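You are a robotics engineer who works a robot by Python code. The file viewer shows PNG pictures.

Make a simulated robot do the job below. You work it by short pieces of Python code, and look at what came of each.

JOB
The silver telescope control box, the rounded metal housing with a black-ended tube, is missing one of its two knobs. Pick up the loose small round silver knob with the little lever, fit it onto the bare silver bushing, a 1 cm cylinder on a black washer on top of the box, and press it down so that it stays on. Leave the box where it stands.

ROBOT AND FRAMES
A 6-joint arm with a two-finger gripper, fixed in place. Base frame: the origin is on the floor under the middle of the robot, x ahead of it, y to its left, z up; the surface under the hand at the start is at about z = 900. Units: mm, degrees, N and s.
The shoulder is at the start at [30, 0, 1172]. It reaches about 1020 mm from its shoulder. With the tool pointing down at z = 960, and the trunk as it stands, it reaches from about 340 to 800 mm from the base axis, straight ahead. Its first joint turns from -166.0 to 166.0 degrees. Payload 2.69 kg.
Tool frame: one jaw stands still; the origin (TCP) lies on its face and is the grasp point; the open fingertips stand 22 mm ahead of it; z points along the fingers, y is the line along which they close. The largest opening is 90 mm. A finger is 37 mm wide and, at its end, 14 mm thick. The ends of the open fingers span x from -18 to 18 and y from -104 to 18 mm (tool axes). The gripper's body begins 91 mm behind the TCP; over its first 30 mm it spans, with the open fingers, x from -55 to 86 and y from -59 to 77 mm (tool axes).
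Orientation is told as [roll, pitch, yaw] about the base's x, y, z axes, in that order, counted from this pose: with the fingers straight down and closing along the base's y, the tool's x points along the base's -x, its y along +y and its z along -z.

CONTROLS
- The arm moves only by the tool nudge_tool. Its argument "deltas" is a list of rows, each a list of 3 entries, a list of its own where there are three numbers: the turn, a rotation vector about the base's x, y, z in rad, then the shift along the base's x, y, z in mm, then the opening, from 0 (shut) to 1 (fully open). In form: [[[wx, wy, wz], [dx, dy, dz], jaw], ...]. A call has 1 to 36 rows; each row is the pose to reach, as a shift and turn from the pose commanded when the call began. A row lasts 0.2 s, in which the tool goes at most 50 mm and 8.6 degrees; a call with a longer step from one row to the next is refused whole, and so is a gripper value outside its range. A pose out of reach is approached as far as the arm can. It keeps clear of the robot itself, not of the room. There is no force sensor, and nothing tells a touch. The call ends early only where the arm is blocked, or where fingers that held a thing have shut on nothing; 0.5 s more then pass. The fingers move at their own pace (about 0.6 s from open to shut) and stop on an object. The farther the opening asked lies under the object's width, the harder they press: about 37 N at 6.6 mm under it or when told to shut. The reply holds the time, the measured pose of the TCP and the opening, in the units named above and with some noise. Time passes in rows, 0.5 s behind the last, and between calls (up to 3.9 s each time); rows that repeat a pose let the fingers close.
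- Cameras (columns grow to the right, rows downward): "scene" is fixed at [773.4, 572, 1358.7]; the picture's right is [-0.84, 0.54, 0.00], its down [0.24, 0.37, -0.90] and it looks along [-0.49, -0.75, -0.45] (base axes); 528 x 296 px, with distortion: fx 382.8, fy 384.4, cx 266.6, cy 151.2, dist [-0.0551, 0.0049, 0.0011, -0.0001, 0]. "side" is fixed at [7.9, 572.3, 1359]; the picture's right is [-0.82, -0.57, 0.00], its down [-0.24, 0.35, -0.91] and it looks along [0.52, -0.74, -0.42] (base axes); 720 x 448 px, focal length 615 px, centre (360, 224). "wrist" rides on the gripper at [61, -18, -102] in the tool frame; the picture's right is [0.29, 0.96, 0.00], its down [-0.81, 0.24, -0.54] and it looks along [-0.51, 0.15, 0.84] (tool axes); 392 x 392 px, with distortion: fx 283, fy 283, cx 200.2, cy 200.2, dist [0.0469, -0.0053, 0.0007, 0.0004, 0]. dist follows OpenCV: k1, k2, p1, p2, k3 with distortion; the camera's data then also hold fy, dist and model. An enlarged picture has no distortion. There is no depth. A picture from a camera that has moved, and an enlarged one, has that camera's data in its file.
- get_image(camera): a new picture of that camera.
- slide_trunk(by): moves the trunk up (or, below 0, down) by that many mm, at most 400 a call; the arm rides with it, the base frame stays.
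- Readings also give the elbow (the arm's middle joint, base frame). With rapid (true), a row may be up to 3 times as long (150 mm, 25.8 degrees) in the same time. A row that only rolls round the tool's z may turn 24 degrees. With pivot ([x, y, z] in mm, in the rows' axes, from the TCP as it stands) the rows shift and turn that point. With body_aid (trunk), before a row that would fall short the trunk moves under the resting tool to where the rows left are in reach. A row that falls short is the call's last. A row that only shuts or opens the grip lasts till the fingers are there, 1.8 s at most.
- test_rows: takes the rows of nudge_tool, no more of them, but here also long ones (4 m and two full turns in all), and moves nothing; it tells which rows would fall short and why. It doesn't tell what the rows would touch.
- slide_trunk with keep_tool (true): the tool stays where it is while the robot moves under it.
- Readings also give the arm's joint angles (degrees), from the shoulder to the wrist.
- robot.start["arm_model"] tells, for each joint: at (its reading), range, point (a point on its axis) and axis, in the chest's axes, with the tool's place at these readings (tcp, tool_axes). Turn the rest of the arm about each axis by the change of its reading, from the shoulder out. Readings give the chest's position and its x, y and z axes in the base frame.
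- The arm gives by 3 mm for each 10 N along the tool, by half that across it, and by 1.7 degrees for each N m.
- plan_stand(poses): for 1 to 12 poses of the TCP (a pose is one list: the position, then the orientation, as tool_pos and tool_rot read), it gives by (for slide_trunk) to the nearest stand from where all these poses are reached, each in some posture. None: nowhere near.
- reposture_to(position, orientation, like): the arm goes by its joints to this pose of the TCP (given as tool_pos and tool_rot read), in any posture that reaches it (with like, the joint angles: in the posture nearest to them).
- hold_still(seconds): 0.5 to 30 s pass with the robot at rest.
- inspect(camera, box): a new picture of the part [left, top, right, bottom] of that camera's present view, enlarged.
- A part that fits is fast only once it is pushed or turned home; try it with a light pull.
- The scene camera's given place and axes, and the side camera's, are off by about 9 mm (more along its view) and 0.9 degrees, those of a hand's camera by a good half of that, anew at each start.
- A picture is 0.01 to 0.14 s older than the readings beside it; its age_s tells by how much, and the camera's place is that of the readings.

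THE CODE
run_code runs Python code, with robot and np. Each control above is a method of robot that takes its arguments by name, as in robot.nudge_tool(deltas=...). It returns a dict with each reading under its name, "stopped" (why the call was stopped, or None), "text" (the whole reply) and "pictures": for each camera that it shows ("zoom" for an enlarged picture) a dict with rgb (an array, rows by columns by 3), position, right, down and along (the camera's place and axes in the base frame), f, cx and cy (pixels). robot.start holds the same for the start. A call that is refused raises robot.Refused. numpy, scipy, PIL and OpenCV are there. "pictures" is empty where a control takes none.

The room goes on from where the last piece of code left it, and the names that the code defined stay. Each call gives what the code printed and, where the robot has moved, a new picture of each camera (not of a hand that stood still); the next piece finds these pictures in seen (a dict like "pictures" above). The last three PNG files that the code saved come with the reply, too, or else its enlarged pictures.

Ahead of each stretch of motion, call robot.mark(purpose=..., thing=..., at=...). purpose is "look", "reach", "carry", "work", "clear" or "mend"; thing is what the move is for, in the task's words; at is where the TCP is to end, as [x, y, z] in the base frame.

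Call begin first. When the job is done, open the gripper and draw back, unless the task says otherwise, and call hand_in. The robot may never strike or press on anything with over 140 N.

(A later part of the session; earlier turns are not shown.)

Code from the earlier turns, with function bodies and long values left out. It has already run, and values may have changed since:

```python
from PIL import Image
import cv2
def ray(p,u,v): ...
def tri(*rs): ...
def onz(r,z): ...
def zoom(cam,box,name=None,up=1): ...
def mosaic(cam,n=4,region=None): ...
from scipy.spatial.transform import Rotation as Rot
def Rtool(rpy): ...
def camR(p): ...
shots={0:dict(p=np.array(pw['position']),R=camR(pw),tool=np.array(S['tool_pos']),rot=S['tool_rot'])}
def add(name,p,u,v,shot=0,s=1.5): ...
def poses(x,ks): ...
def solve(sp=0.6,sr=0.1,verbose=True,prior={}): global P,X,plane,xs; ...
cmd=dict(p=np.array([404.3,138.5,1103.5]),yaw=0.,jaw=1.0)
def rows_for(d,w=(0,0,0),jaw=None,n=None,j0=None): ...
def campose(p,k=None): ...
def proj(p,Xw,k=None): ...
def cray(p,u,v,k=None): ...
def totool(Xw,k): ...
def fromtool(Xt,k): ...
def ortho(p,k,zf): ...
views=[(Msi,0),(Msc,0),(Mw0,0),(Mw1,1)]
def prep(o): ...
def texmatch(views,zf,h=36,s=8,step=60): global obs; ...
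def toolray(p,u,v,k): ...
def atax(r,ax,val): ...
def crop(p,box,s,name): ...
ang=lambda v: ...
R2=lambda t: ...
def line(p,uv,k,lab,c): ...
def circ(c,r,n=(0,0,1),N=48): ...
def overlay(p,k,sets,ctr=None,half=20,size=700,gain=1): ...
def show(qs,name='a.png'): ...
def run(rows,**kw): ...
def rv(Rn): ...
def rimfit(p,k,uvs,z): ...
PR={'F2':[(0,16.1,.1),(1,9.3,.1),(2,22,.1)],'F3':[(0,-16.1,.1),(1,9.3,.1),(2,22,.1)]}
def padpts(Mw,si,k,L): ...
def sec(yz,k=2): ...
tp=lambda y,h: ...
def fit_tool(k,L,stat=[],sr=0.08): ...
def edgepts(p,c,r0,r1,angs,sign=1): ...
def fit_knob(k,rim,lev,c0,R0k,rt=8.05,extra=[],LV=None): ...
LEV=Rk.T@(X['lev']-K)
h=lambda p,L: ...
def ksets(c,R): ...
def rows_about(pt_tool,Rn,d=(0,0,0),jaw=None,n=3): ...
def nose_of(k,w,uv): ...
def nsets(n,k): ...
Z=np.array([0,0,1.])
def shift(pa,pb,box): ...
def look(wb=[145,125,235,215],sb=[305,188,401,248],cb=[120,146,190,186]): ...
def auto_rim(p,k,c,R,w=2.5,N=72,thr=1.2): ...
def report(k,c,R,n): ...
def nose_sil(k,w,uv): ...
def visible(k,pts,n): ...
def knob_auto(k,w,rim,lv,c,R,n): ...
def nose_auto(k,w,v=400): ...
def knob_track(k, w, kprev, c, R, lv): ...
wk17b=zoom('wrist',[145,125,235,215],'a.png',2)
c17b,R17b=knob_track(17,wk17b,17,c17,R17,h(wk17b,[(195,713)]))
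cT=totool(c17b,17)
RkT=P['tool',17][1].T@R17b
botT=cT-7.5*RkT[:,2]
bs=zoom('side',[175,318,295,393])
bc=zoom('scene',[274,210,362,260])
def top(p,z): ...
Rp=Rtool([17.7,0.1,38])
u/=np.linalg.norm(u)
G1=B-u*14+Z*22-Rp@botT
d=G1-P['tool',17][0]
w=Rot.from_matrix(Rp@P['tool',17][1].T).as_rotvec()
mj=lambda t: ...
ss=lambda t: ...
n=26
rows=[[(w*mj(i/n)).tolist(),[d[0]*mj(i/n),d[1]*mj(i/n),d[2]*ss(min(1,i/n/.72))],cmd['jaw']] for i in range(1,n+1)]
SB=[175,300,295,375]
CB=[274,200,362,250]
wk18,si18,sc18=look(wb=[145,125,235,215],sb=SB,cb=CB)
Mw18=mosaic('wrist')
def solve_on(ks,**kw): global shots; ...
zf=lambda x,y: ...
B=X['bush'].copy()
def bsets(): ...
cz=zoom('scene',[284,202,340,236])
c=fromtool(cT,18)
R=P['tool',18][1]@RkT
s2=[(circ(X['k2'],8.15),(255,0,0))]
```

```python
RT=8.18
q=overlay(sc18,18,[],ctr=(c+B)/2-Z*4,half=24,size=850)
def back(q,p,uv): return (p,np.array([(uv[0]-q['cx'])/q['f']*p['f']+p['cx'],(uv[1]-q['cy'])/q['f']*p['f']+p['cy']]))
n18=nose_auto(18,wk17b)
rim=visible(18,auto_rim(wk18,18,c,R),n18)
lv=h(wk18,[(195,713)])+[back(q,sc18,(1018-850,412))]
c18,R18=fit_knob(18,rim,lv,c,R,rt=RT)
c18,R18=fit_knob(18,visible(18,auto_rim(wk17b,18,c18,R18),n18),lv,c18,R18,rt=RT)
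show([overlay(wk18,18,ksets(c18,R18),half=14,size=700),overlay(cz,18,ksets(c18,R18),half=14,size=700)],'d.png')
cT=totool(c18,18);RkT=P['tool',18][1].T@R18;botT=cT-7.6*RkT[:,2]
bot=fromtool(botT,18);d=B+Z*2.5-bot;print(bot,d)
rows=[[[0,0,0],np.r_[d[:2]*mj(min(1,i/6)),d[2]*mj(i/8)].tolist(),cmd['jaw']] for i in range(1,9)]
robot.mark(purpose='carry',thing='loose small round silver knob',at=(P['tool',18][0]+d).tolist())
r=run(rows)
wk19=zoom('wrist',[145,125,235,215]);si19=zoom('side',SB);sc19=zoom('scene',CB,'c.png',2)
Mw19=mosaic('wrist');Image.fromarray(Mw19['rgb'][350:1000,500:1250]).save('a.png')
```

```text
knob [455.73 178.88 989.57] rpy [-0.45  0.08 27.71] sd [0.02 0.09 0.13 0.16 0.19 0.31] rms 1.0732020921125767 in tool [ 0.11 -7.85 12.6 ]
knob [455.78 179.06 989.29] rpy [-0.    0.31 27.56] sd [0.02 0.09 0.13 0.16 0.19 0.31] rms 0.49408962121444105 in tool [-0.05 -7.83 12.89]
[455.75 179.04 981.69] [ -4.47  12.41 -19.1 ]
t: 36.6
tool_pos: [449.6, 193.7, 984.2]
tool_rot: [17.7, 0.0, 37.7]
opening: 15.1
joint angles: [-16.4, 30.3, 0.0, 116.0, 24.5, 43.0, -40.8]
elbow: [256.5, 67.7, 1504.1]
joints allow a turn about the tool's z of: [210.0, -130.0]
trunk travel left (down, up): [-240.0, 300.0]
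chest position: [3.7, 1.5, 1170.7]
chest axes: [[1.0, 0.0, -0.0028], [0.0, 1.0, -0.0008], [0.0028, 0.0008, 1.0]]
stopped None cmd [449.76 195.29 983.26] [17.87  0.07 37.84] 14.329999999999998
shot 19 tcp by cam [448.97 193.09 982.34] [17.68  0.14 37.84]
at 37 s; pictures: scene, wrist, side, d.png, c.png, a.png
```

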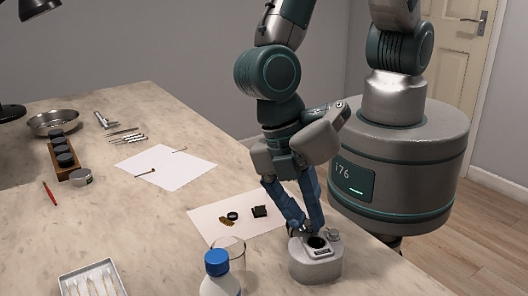

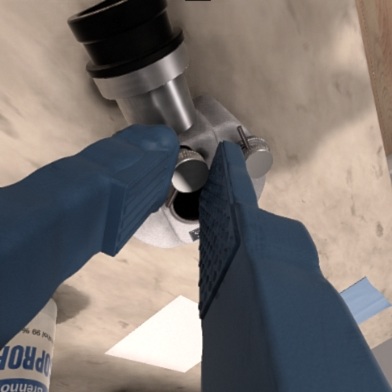

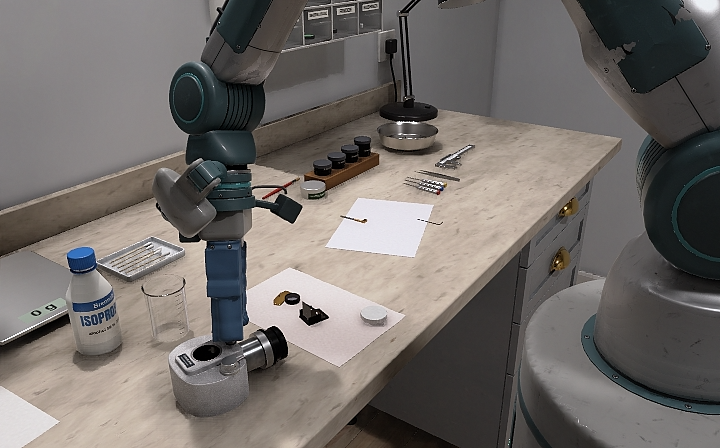

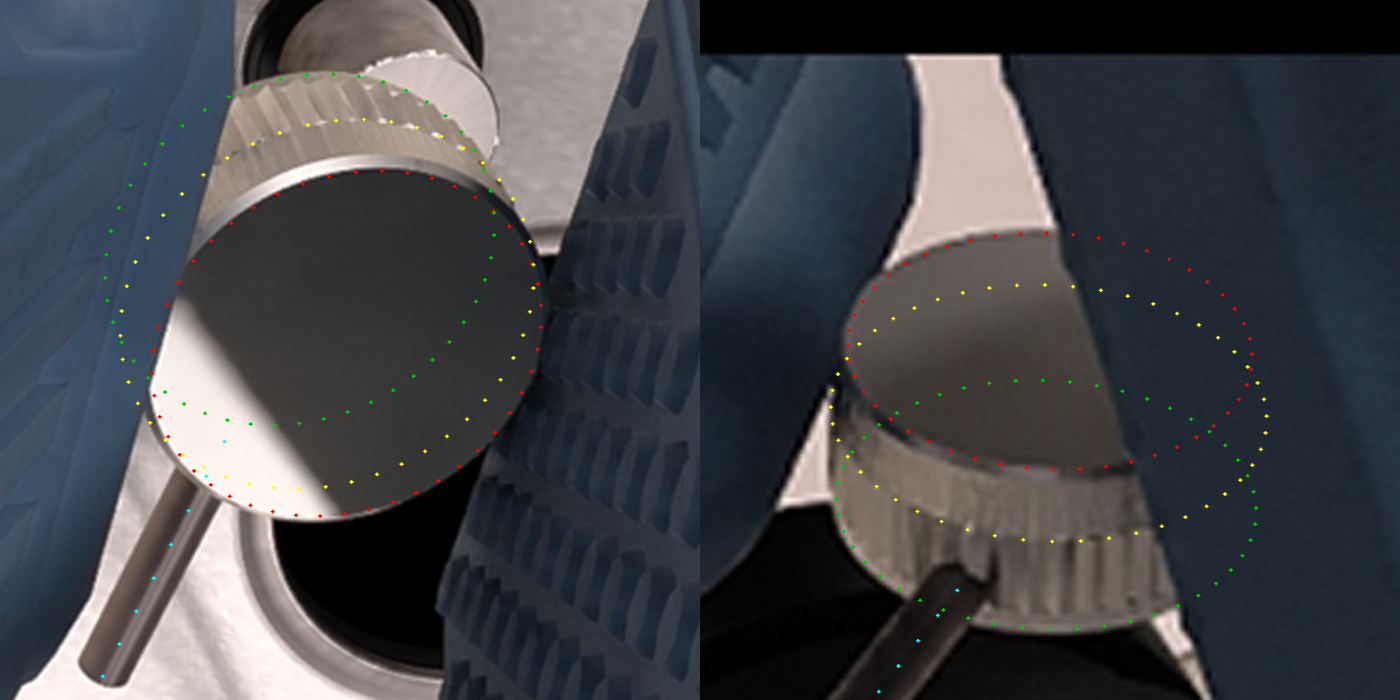

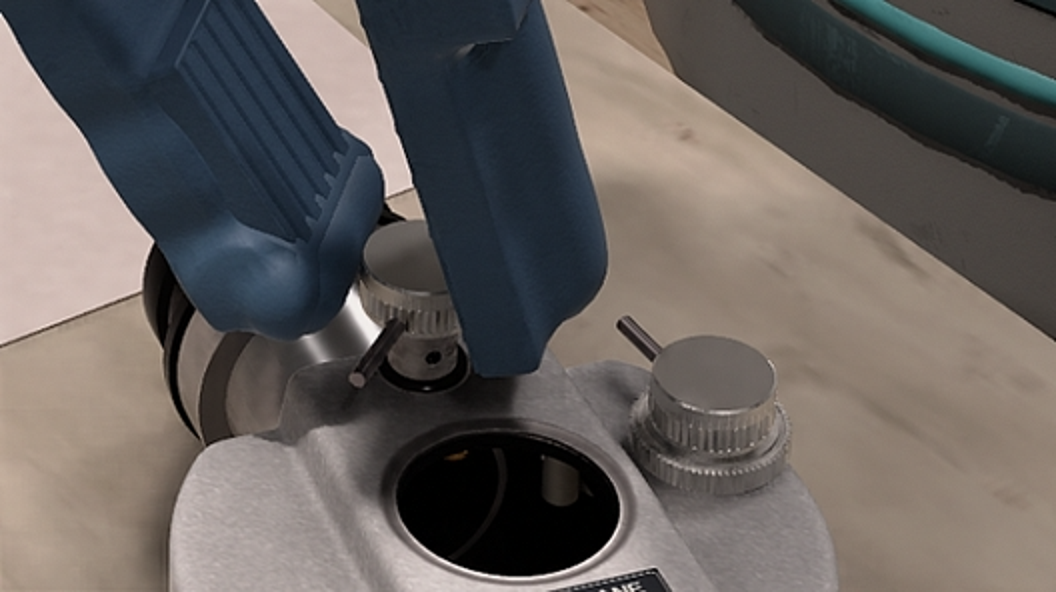

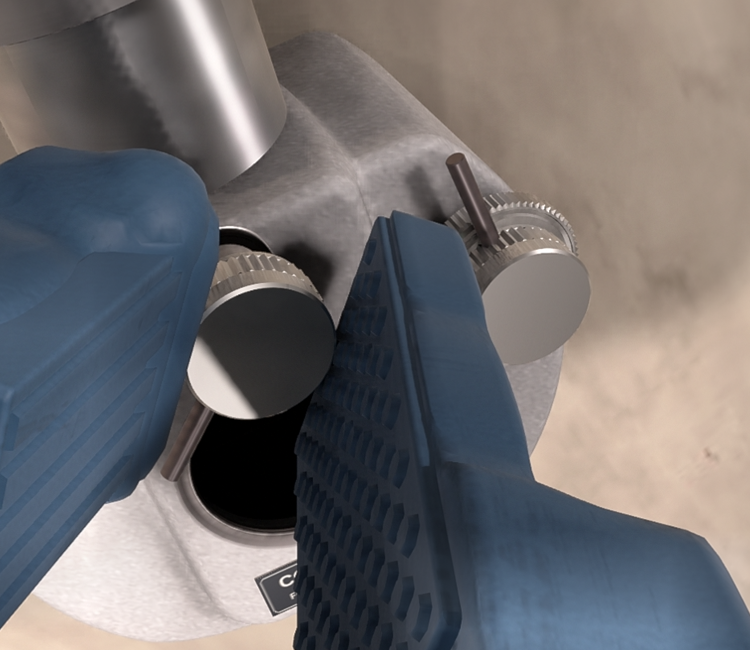

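```python
def patch_match(pr,kr,pn,kn,Xw,on_tool,nrm,half=7,search=2.5,mask=None):
    Xr=fromtool(Xw,kr) if on_tool else Xw;Xn=fromtool(Xw,kn) if on_tool else Xw
    o,Rc=campose(pn,kn);mm=pn['f']/((Xn-o)@Rc[:,2]);C=proj(pn,Xn,kn);st=0.25
    hN=int(half*mm/st);sN=int(search*mm/st);a=np.arange(-hN,hN+1)*st;U,V=np.meshgrid(C[0]+a,C[1]+a)
    D=np.stack([(U-pn['cx'])/pn['f'],(V-pn['cy'])/pn['f'],U*0+1],-1)@Rc.T
    nr=(o-Xn)/np.linalg.norm(o-Xn) if nrm is None else (P['tool',kn][1]@nrm if on_tool else nrm)
    W=o+D*(((Xn-o)@nr)/(D@nr))[...,None]
    if on_tool: W=fromtool(totool(W,kn),kr)
    uv=(proj(pr,W,kr)-.5).astype(np.float32)
    def feat(p):
        f=p['rgb'].astype(np.float32)
        if mask=='blue': return np.clip((f[...,2]-f[...,0])/(f.mean(2)+10),0,.45)
        g=np.log(cv2.GaussianBlur(f.mean(2),(0,0),.7)+20);return np.sqrt(np.hypot(cv2.Sobel(g,-1,1,0),cv2.Sobel(g,-1,0,1)))
    T_=cv2.remap(feat(pr),uv[...,0],uv[...,1],cv2.INTER_CUBIC)
    a=np.arange(-hN-sN,hN+sN+1)*st;U,V=np.meshgrid(C[0]+a-.5,C[1]+a-.5)
    I=cv2.remap(feat(pn),U.astype(np.float32),V.astype(np.float32),cv2.INTER_CUBIC)
    cc=cv2.matchTemplate(I,T_,cv2.TM_CCOEFF_NORMED);v,u=np.unravel_index(cc.argmax(),cc.shape)
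    return C+(np.array([u,v])-sN)*st,cc.max()
X['FK']=cT-3*RkT[:,2]+RkT@[4,-2,0];X['FL']=cT+RkT@LEV
def localise(k,w,si,sc,guess,knob=True):
    fit_tool(k,[]);t,Q=P['tool',k];P['tool',k]=(guess,Q);P['wrist',k]=(P['wrist',k][0]+guess-t,P['wrist',k][1])
    for it in range(2):
        L=[];St=[];qs=[]
        for n,pr,pn,hf,m in([('FK',sc18,sc,6,None),('FL',sc18,sc,2,None)] if knob else [])+[('F3',sc18,sc,8,'blue'),('F2',si18,si,5,'blue'),('F3',si18,si,5,'blue')]:
            uv,qq=patch_match(pr,18,pn,k,X[n],True,None,hf,2.5 if it==0 else .8,m);L.append((n,pn,*uv));qs.append(qq)
        for Xw,hf in((X['k2'],9),(X['lev2'],2.5)):
            uv,qq=patch_match(Mw18,18,w,k,Xw,False,Z,hf,2.5 if it==0 else .8);St.append((Xw,w,*uv,1));qs.append(qq)
        fit_tool(k,L,St,sr=0.05)
    print('ncc',np.array(qs),'res',[np.round(proj(p,fromtool(X[n],k),k)-[u,v],1).tolist() for n,p,u,v in L],[np.round(proj(p,Xw,k)-[u,v],1).tolist() for Xw,p,u,v,s in St])
    print('offset to cmd',P['tool',k][0]-cmd['p'])
localise(19,Mw19,si19,sc19,P['tool',18][0]+d)
c19,R19=knob_auto(19,wk19,None,h(wk19,[(195,713)]),fromtool(cT,19),P['tool',19][1]@RkT,n18)
c=fromtool(cT,19);R=P['tool',19][1]@RkT;print('bottom - bushing',fromtool(botT,19)-B,R[:,2])
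show([overlay(wk19,19,ksets(c,R)+bsets(),half=20,size=850),overlay(sc19,19,ksets(c,R)+bsets(),ctr=B,half=18,size=850,gain=1.4)],'a.png')
show([overlay(Mw19,19,s2,half=14,size=600)],'b.png')
```

```text
tool 19 [448.97 193.09 982.34] [0. 0. 0. 0. 0. 0.] rms 0.0
tool 19 [449.15 193.94 984.67] [ 0.19  0.84  2.33  0.   -0.   -0.  ] rms 1.601674022570577
tool 19 [449.18 193.95 984.62] [ 0.21  0.86  2.28  0.    0.01 -0.  ] rms 0.8436543910911812
ncc [0.74 0.4  0.99 1.   1.   0.71 0.92] res [[-0.3, -0.3], [-0.0, -0.5], [0.7, -0.3], [-0.4, 0.7], [0.1, -0.0]] [[-0.0, 0.2], [0.5, -0.1]]
offset to cmd [-0.58 -1.34  1.35]
knob [451.3  190.88 970.4 ] rpy [-0.62  0.05 27.89] sd [0.03 0.11 0.15 0.18 0.2  0.33] rms 1.0493183014400476 in tool [ 0.17 -7.88 12.41]
nose in knob [  2.77 -14.81  -0.57] axis in tool [-0.    0.31 -0.95]
A [ 0.17  0.19 15.08] B [  0.17 -15.95   9.74] tilt in tool [-0.01 18.3 ]
bottom - bushing [ 0.04 -0.31  2.26] [0. 0. 1.]
at 37 s; pictures: a.png, b.png
```

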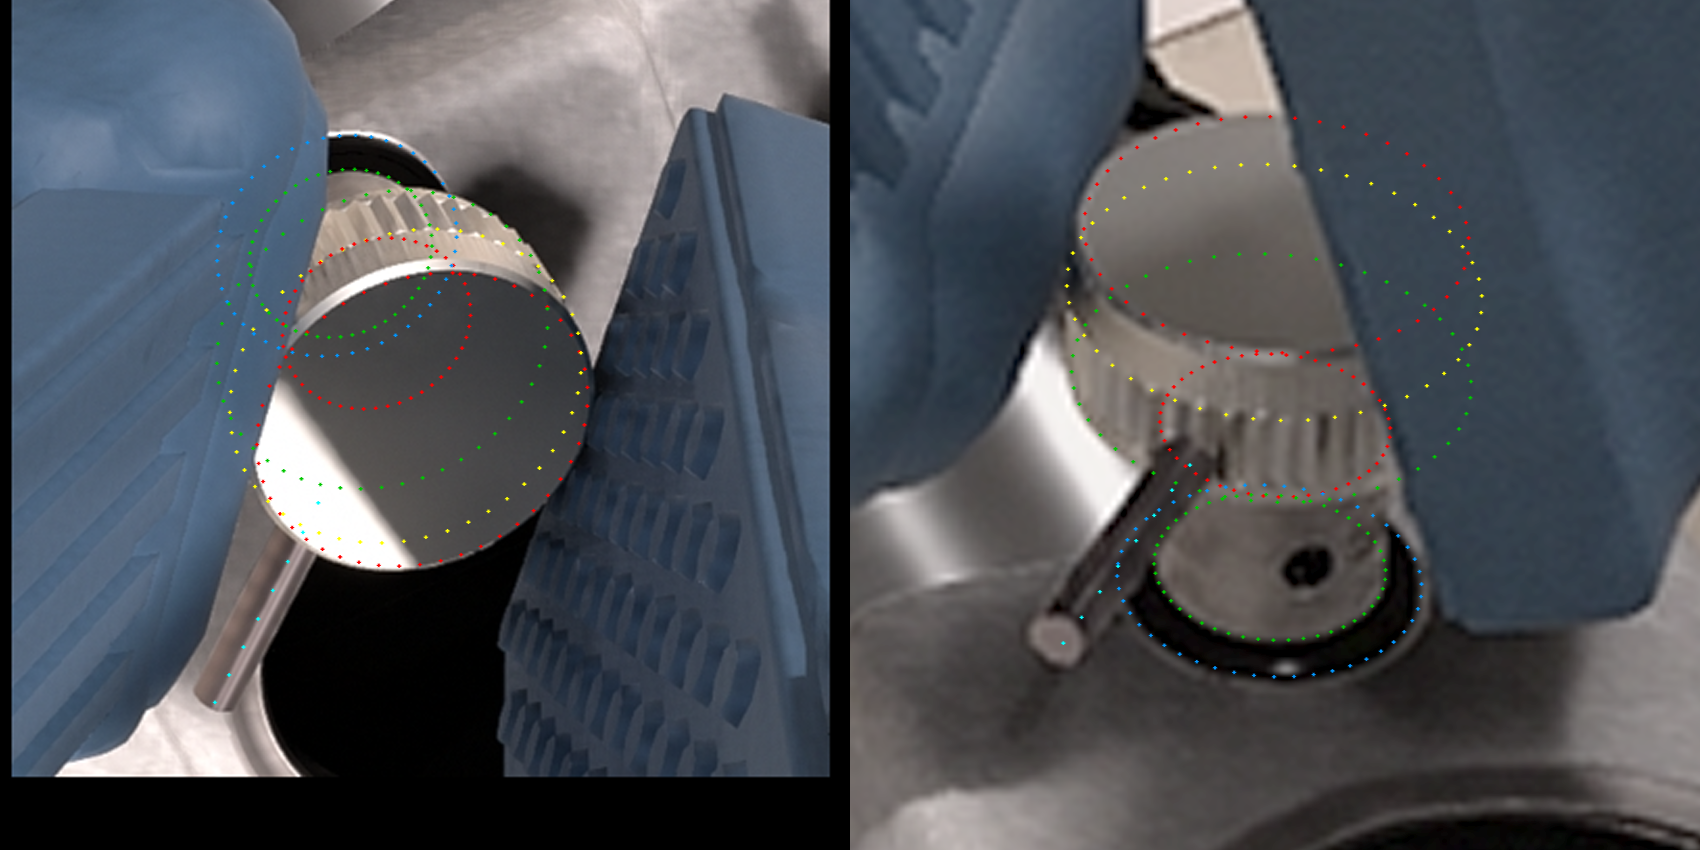

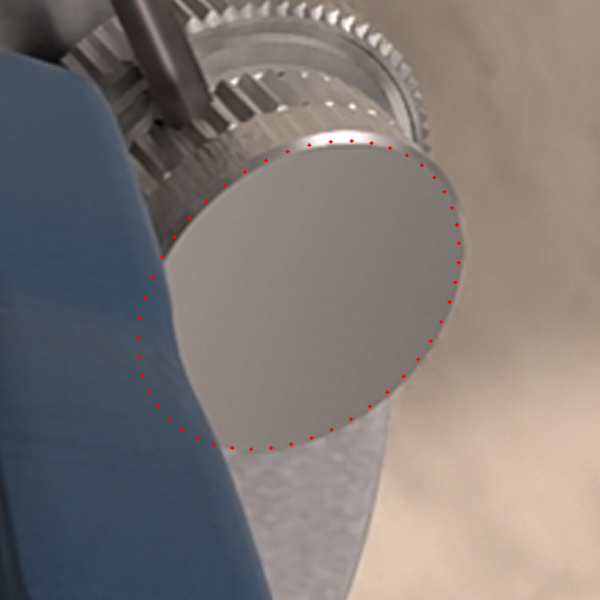

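```python
d=np.array([-0.1,0.38,-5.0])
rows=[[[0,0,0],np.r_[d[:2]*a,d[2]*b].tolist(),cmd['jaw']] for a,b in((.7,.08),(1,.25),(1,.45),(1,.65),(1,.85),(1,1))]
robot.mark(purpose='carry',thing='loose small round silver knob',at=(P['tool',19][0]+d).tolist())
r=run(rows)
def snap(k,guess,knob=True):
    w=zoom('wrist',[145,125,235,215]);w2=zoom('wrist',[190,100,288,198]);si=zoom('side',SB);sc=zoom('scene',CB,'c.png',2)
    localise(k,w2,si,sc,guess,knob)
    c=fromtool(cT,k);R=P['tool',k][1]@RkT;print('bottom - bushing (if no slip)',fromtool(botT,k)-B)
    show([overlay(w,k,ksets(c,R)+bsets()[1:],half=20,size=850),overlay(sc,k,ksets(c,R)+bsets()[1:],ctr=B,half=18,size=850,gain=1.4)],'a.png')
    return w,w2,si,sc
S20=snap(20,P['tool',19][0]+d+Z*.5)
```

```text
t: 38.0
tool_pos: [448.6, 193.7, 979.6]
tool_rot: [17.7, 0.0, 37.7]
opening: 14.9
joint angles: [-16.4, 30.8, 0.0, 116.0, 24.8, 42.5, -41.2]
elbow: [264.5, 66.3, 1502.5]
joints allow a turn about the tool's z of: [210.0, -130.0]
trunk travel left (down, up): [-240.0, 300.0]
chest position: [3.7, 1.6, 1170.7]
chest axes: [[1.0, 0.0, -0.0028], [0.0, 1.0, -0.0009], [0.0028, 0.0009, 1.0]]
stopped None cmd [449.66 195.67 978.26] [17.87  0.07 37.84] 14.329999999999998
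shot 20 tcp by cam [448.06 194.59 980.16] [17.77  0.09 37.68]
tool 20 [448.06 194.59 980.16] [0. 0. 0. 0. 0. 0.] rms 0.0
tool 20 [448.93 193.96 980.18] [ 0.87 -0.64  0.03 -0.   -0.01  0.  ] rms 1.7445912885967578
tool 20 [448.95 193.97 980.16] [ 0.89 -0.63  0.01 -0.   -0.    0.  ] rms 0.43403376744905586
ncc [0.76 0.5  0.99 0.99 1.   0.76 0.9 ] res [[-0.0, -0.1], [-0.8, 0.4], [-0.0, -0.4], [-0.4, 0.3], [0.1, 0.1]] [[-0.3, 0.2], [-0.1, -0.1]]
offset to cmd [-0.71 -1.71  1.9 ]
bottom - bushing (if no slip) [-0.2  -0.27 -2.2 ]
at 38 s; pictures: scene, wrist, side, c.png, a.png
```

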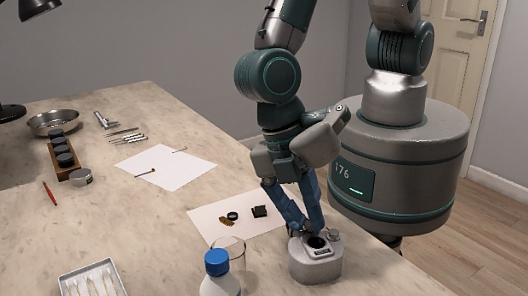

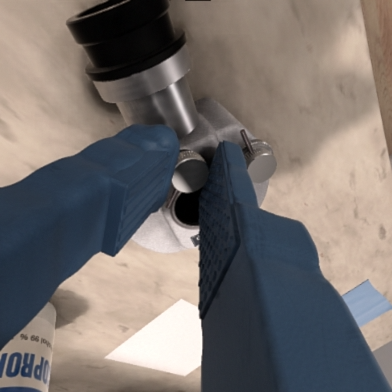

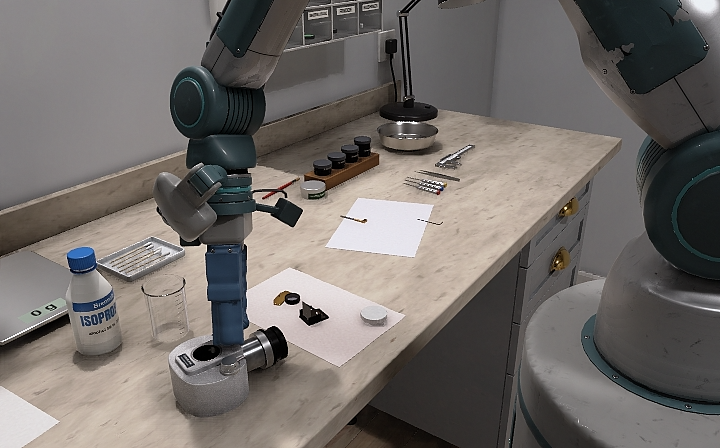

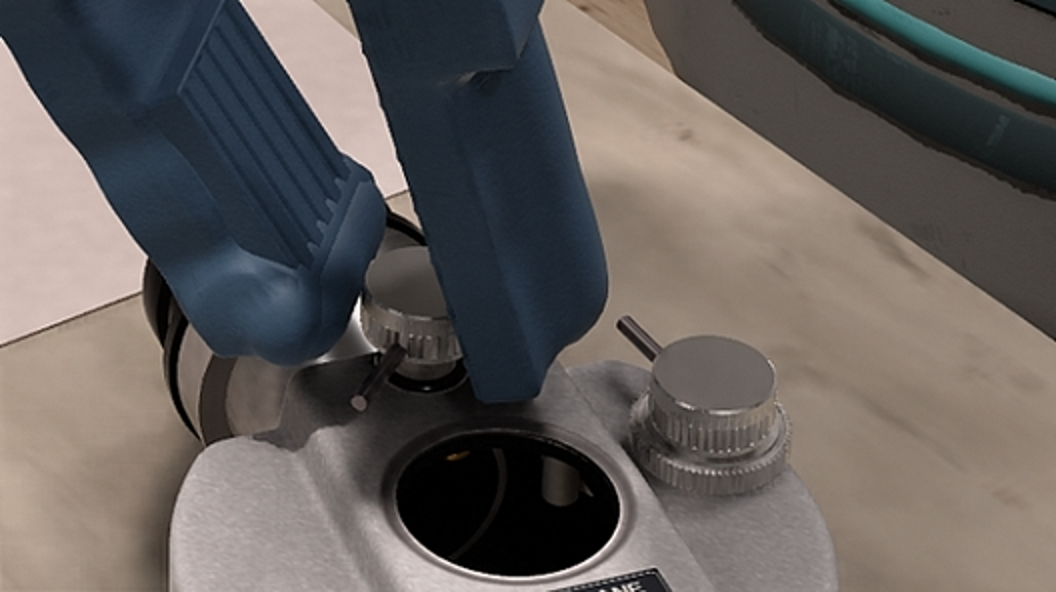

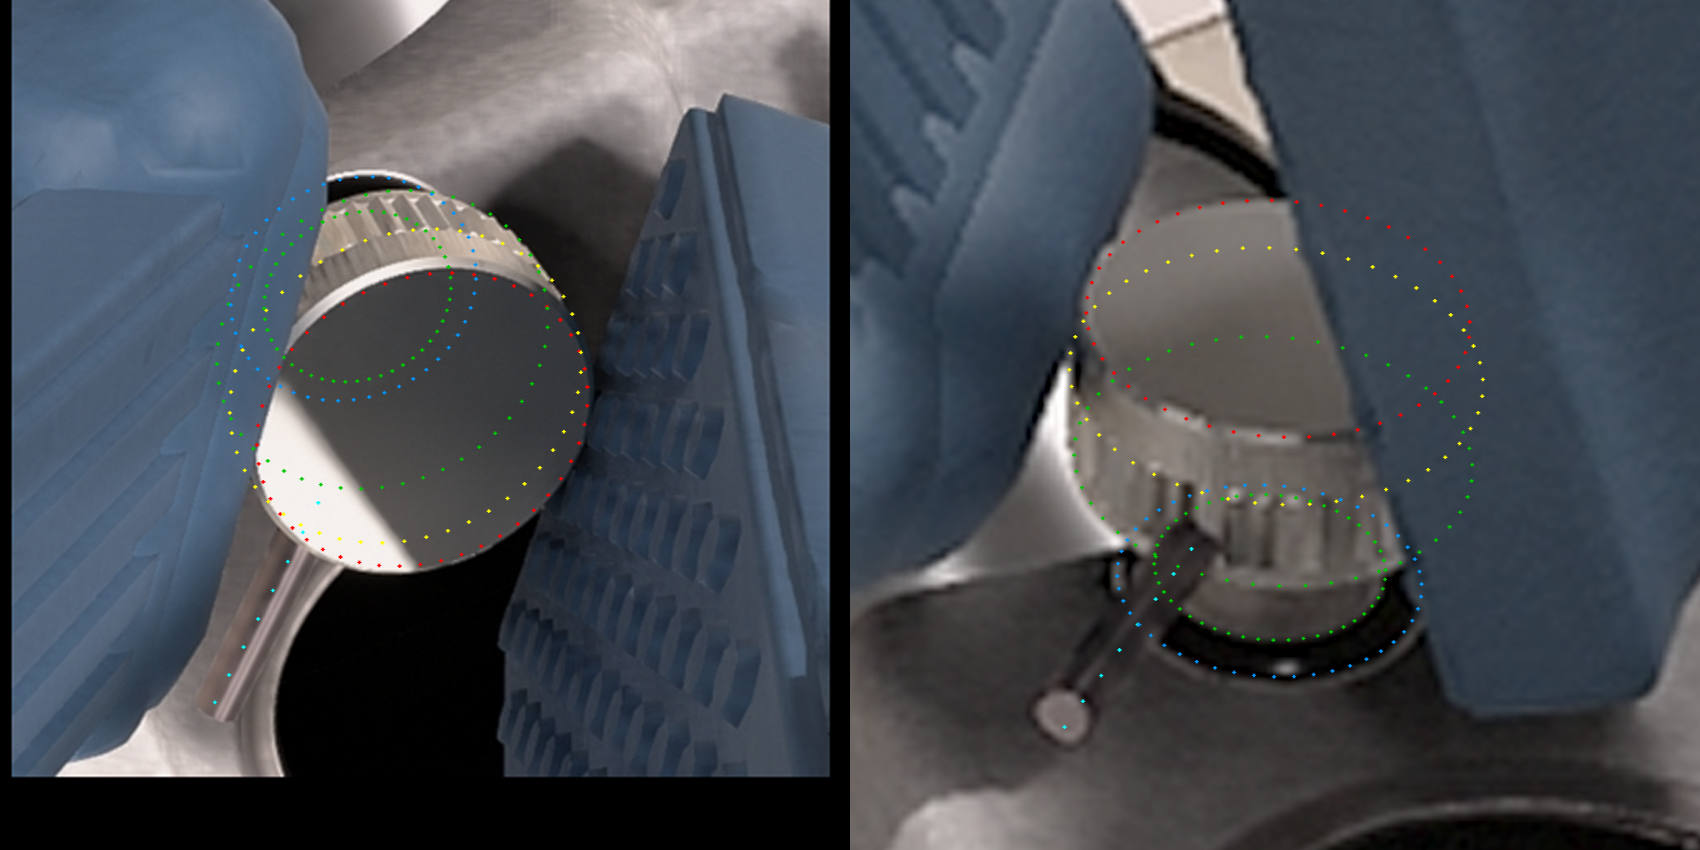

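```python
d=np.array([0.05,0.15,-5.0])
robot.mark(purpose='work',thing='silver knob on the bushing',at=(P['tool',20][0]+d).tolist())
r=run(rows_for(d,n=5))
S21=snap(21,P['tool',20][0]+d*.6,knob=False)
c21,R21=knob_track(21,S21[0],19,fromtool(cT,19),P['tool',19][1]@RkT,[]);print(c21-B)
```

```text
t: 39.2
tool_pos: [449.2, 193.5, 975.0]
tool_rot: [17.7, 0.0, 37.7]
opening: 14.9
joint angles: [-16.5, 31.3, 0.0, 116.0, 25.0, 42.0, -41.4]
elbow: [263.9, 67.8, 1498.4]
joints allow a turn about the tool's z of: [210.0, -130.0]
trunk travel left (down, up): [-240.0, 300.0]
chest position: [3.4, 1.4, 1170.8]
chest axes: [[1.0, 0.0, -0.0026], [0.0, 1.0, -0.0007], [0.0026, 0.0007, 1.0]]
stopped None cmd [449.71 195.82 973.26] [17.87  0.07 37.84] 14.329999999999998
shot 21 tcp by cam [448.87 194.27 976.74] [17.69  0.05 37.77]
tool 21 [448.87 194.27 976.74] [0. 0. 0. 0. 0. 0.] rms 0.0
tool 21 [448.86 194.28 975.92] [-0.01  0.01 -0.82 -0.    0.   -0.01] rms 0.5720691847777503
tool 21 [448.86 194.28 975.91] [-0.01  0.01 -0.83 -0.    0.   -0.01] rms 0.5561391125634513
ncc [0.99 0.99 0.99 0.8  0.88] res [[0.5, -1.0], [-1.3, 0.0], [-0.3, -0.2]] [[-0.5, 0.3], [0.5, 0.3]]
offset to cmd [-0.85 -1.54  2.65]
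bottom - bushing (if no slip) [-0.25  0.03 -6.45]
nose [-22.24   8.19]
knob [451.64 197.04 952.77] rpy [ 5.53  2.05 27.63] sd [ 0.06  0.37  0.52  2.37  1.91 29.85] rms 0.9095116277428127 in tool [-3.91 -6.58 22.19]
nose in knob [ -0.77 -18.65  10.41] axis in tool [-0.02  0.21 -0.98]
A [-3.88  1.74 23.94] B [ -3.94 -14.89  20.44] tilt in tool [-0.99 11.89]
[ 0.36  5.59 -7.33]
at 39 s; pictures: scene, wrist, side, c.png, a.png
```

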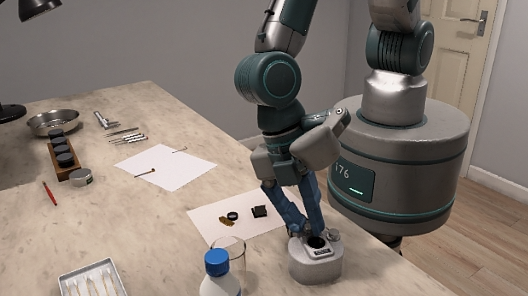

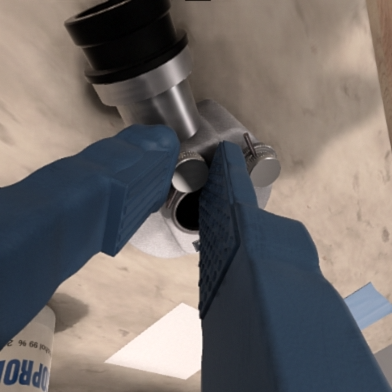

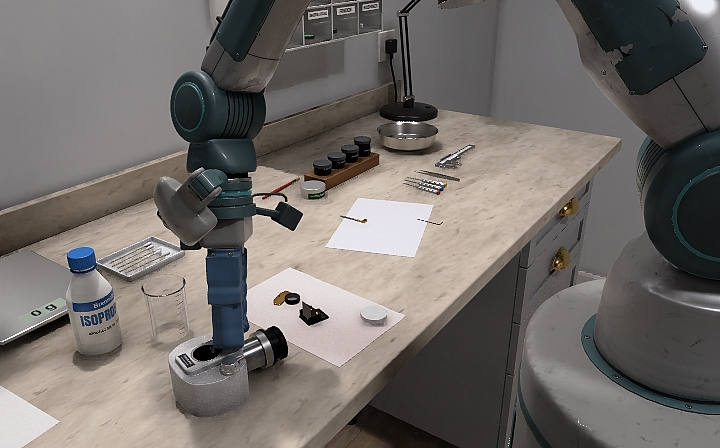

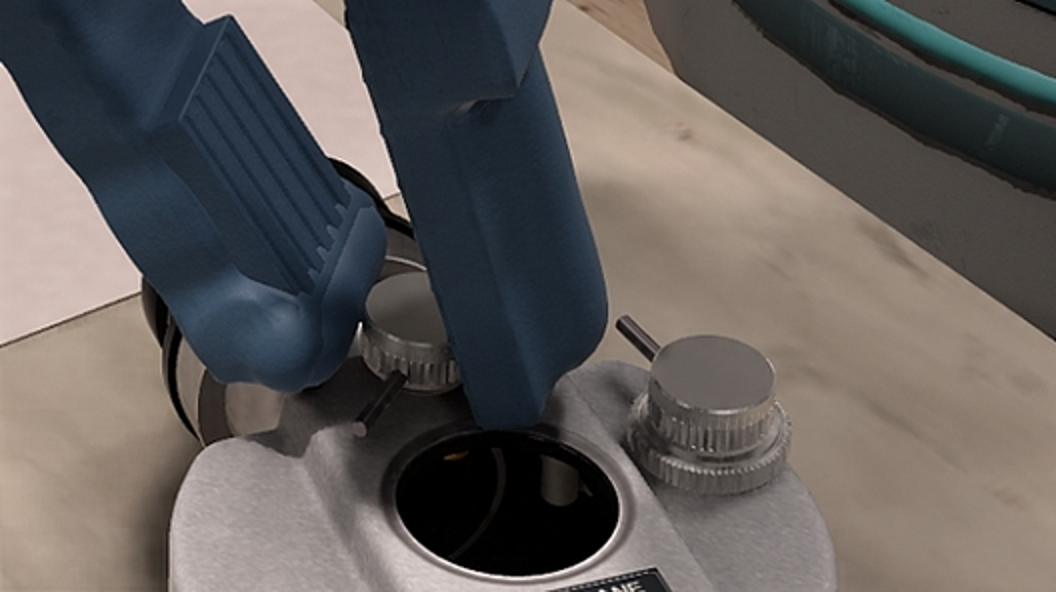

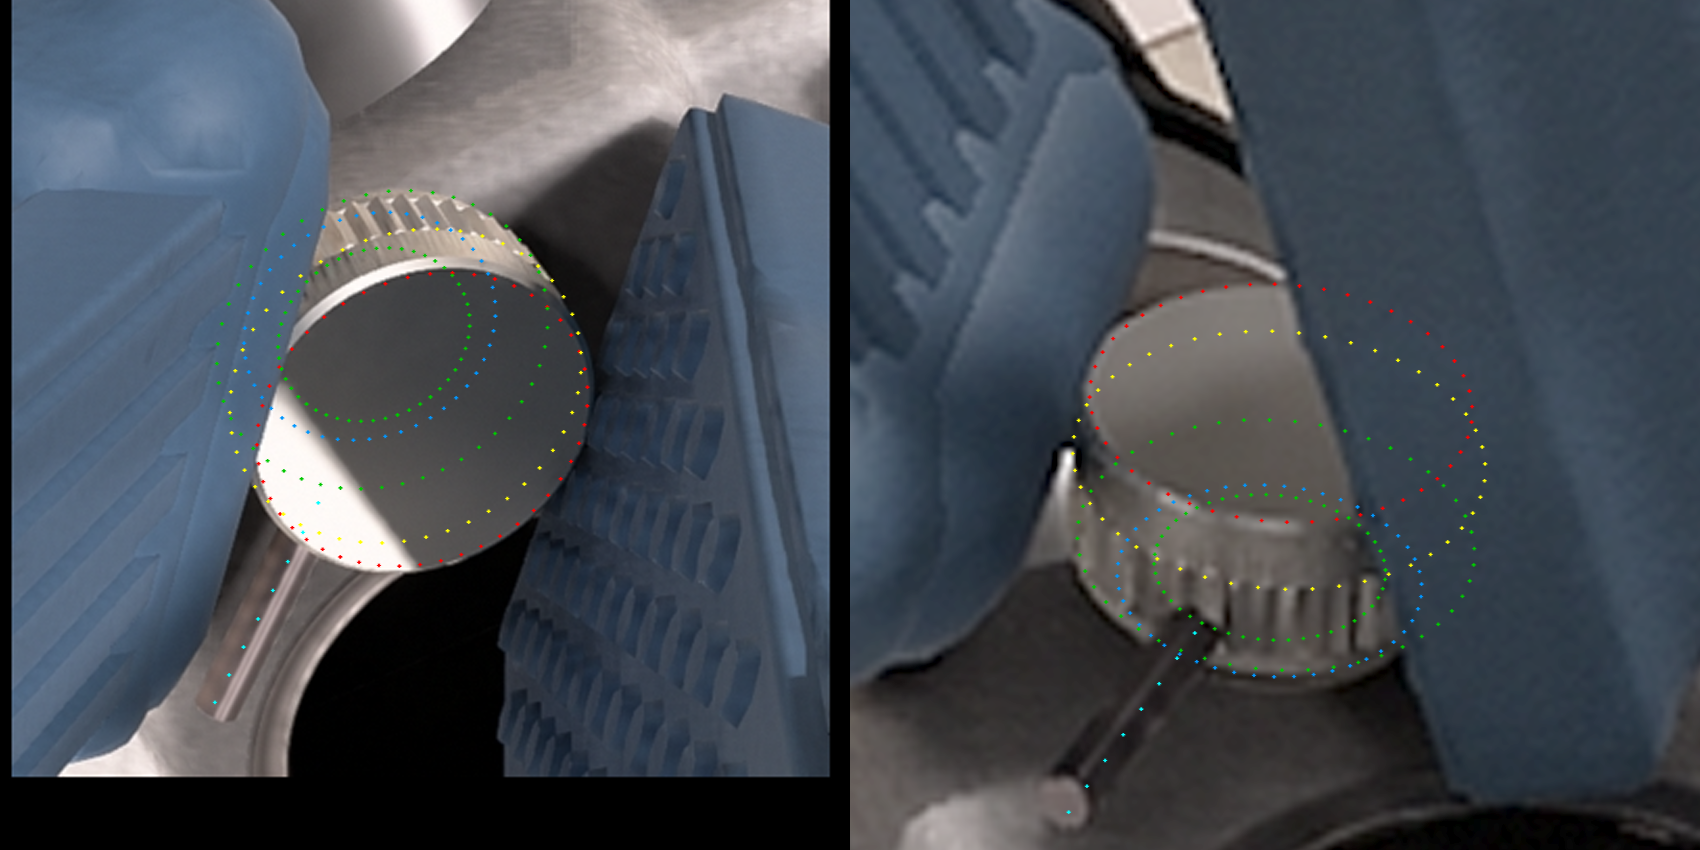

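```python
ey2=Rtool([0,0,37.8])[:,1];ex2=-Rtool([0,0,37.8])[:,0]
d=-Z*4.5+ey2*0.35
robot.mark(purpose='work',thing='silver knob on the bushing',at=(P['tool',21][0]-Z*.5).tolist())
r=run(rows_for(d,n=5))
S22=snap(22,P['tool',21][0]-Z*.7,knob=False)
Image.fromarray(S22[2]['rgb']).resize((1440,896),Image.BICUBIC).save('b.png')
```

```text
t: 40.3
tool_pos: [449.1, 193.3, 974.5]
tool_rot: [17.7, -0.1, 37.7]
opening: 14.9
joint angles: [-16.5, 31.5, 0.0, 115.9, 25.1, 41.9, -41.5]
elbow: [267.1, 68.6, 1497.2]
joints allow a turn about the tool's z of: [210.0, -130.0]
trunk travel left (down, up): [-240.0, 300.0]
chest position: [2.3, 1.1, 1171.3]
chest axes: [[1.0, 0.0, -0.0019], [0.0, 1.0, -0.0004], [0.0019, 0.0004, 1.0]]
stopped None cmd [449.49 196.1  968.76] [17.87  0.07 37.84] 14.329999999999998
shot 22 tcp by cam [449.8  194.78 975.45] [17.69  0.04 37.76]
tool 22 [449.8  194.78 975.45] [0. 0. 0. 0. 0. 0.] rms 0.0
tool 22 [448.98 194.34 975.35] [-0.82 -0.44 -0.1  -0.    0.01 -0.  ] rms 0.5658989260696767
tool 22 [448.99 194.33 975.36] [-0.81 -0.45 -0.09 -0.    0.   -0.  ] rms 0.5431245944442901
ncc [0.99 0.99 0.99 0.81 0.88] res [[0.2, -0.8], [-1.3, 0.2], [-0.3, -0.1]] [[-0.4, 0.2], [0.6, 0.2]]
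offset to cmd [-0.51 -1.77  6.6 ]
bottom - bushing (if no slip) [-0.12  0.09 -7.  ]
at 40 s; pictures: scene, wrist, side, c.png, a.png, b.png
```

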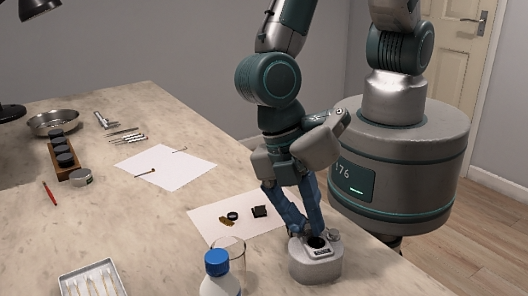

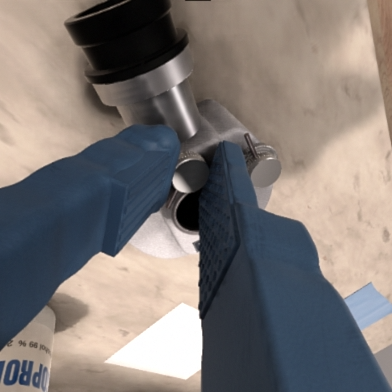

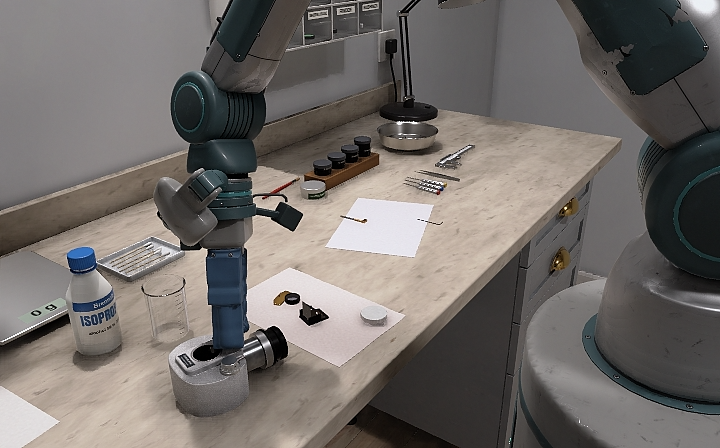

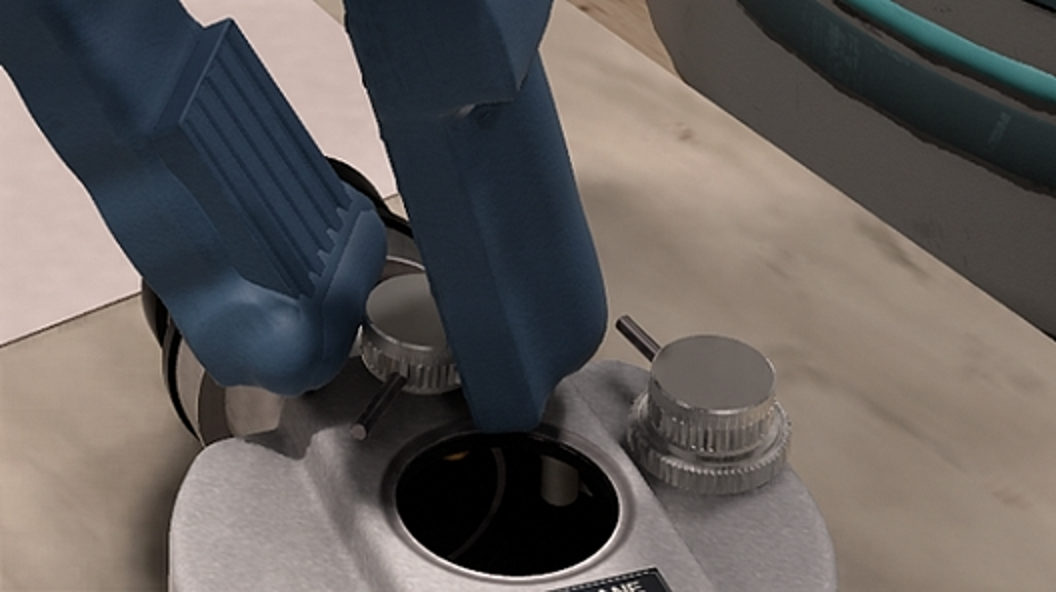

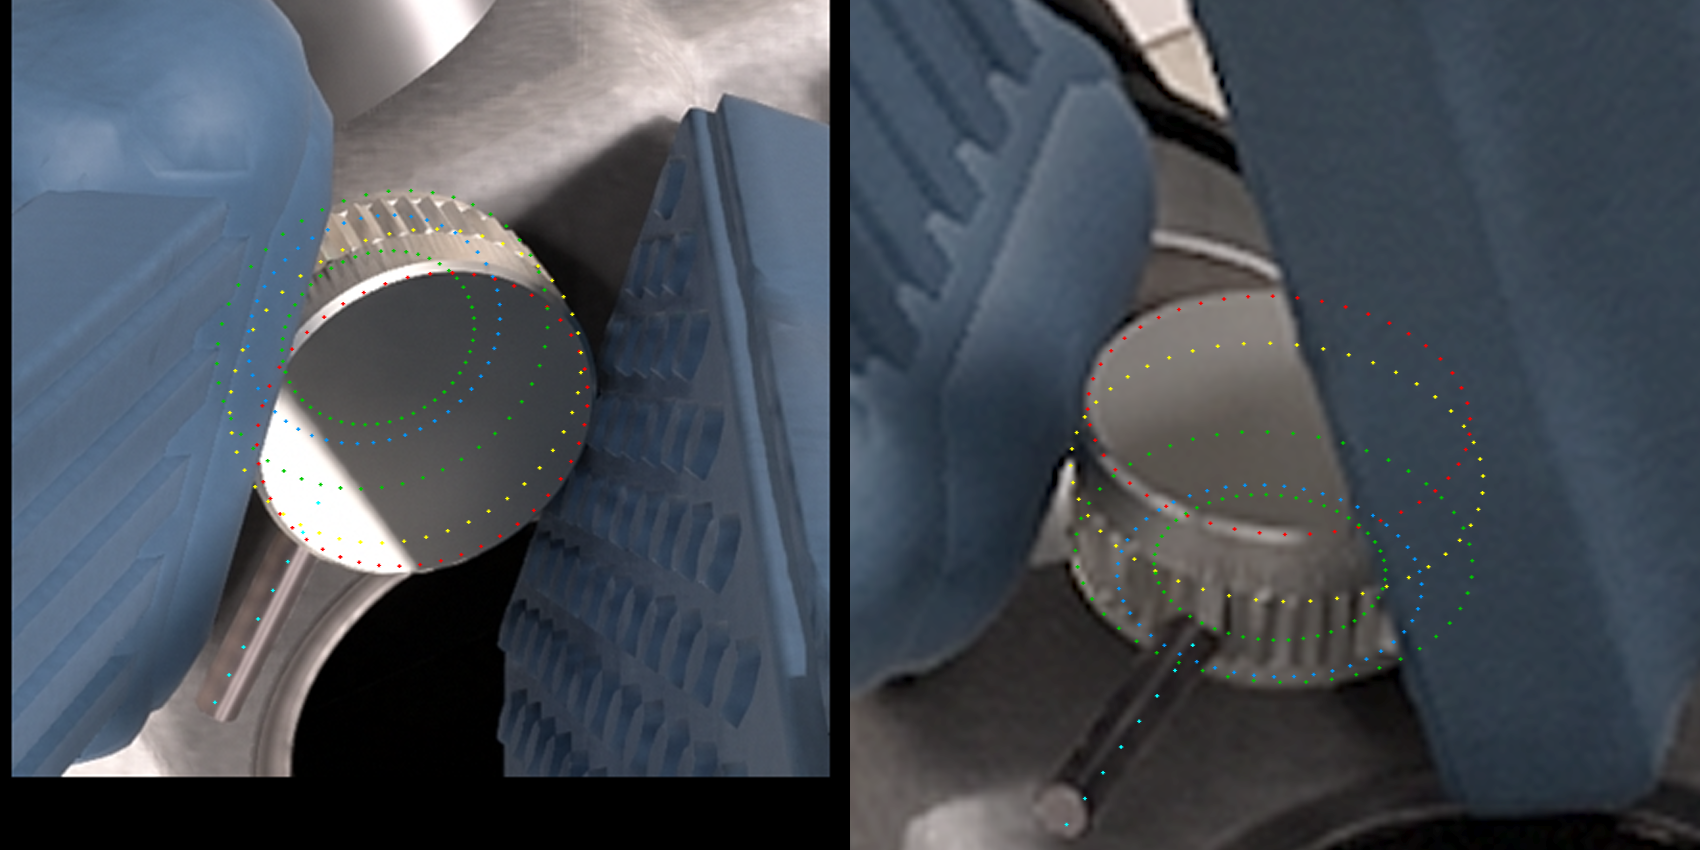

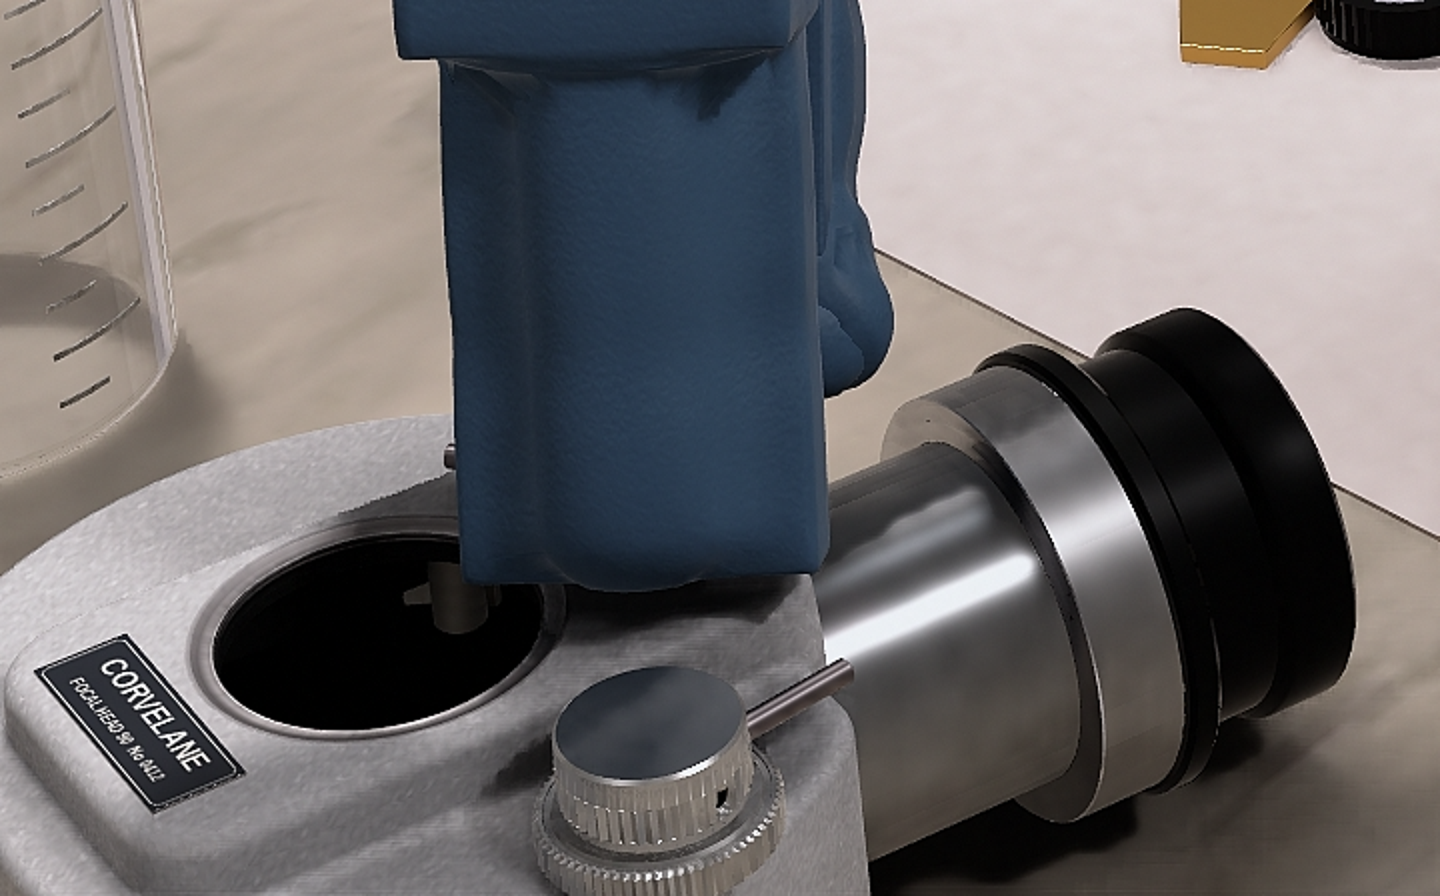

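```python
d=Z*6.9-ey2*0.35
robot.mark(purpose='work',thing='silver knob on the bushing',at=(P['tool',22][0]+Z*1).tolist())
r=run(rows_for(d,n=6))
S23=snap(23,P['tool',22][0]+Z*.9,knob=False)
```

```text
t: 41.9
tool_pos: [448.5, 192.9, 976.2]
tool_rot: [17.7, 0.0, 37.7]
opening: 15.3
joint angles: [-16.5, 31.0, 0.0, 116.0, 24.9, 42.2, -41.2]
elbow: [262.9, 68.0, 1498.5]
joints allow a turn about the tool's z of: [210.0, -130.0]
trunk travel left (down, up): [-240.0, 300.0]
chest position: [2.8, 1.3, 1171.2]
chest axes: [[1.0, 0.0, -0.0029], [0.0, 1.0, -0.0008], [0.0029, 0.0008, 1.0]]
stopped None cmd [449.71 195.82 975.66] [17.87  0.07 37.84] 14.329999999999998
shot 23 tcp by cam [448.81 194.08 977.36] [17.73  0.07 37.69]
tool 23 [448.81 194.08 977.36] [0. 0. 0. 0. 0. 0.] rms 0.0
tool 23 [448.92 194.8  978.16] [ 0.1   0.72  0.81  0.    0.01 -0.01] rms 1.175665769269389
tool 23 [448.93 194.81 978.15] [ 0.11  0.73  0.8   0.    0.01 -0.01] rms 1.2424773758249652
ncc [0.99 0.99 0.99 0.78 0.89] res [[2.0, -0.4], [-3.1, 0.1], [-2.3, -0.7]] [[-0.4, 0.7], [0.8, 1.2]]
offset to cmd [-0.78 -1.02  2.49]
bottom - bushing (if no slip) [-0.21  0.57 -4.21]
at 42 s; pictures: scene, wrist, side, c.png, a.png
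```

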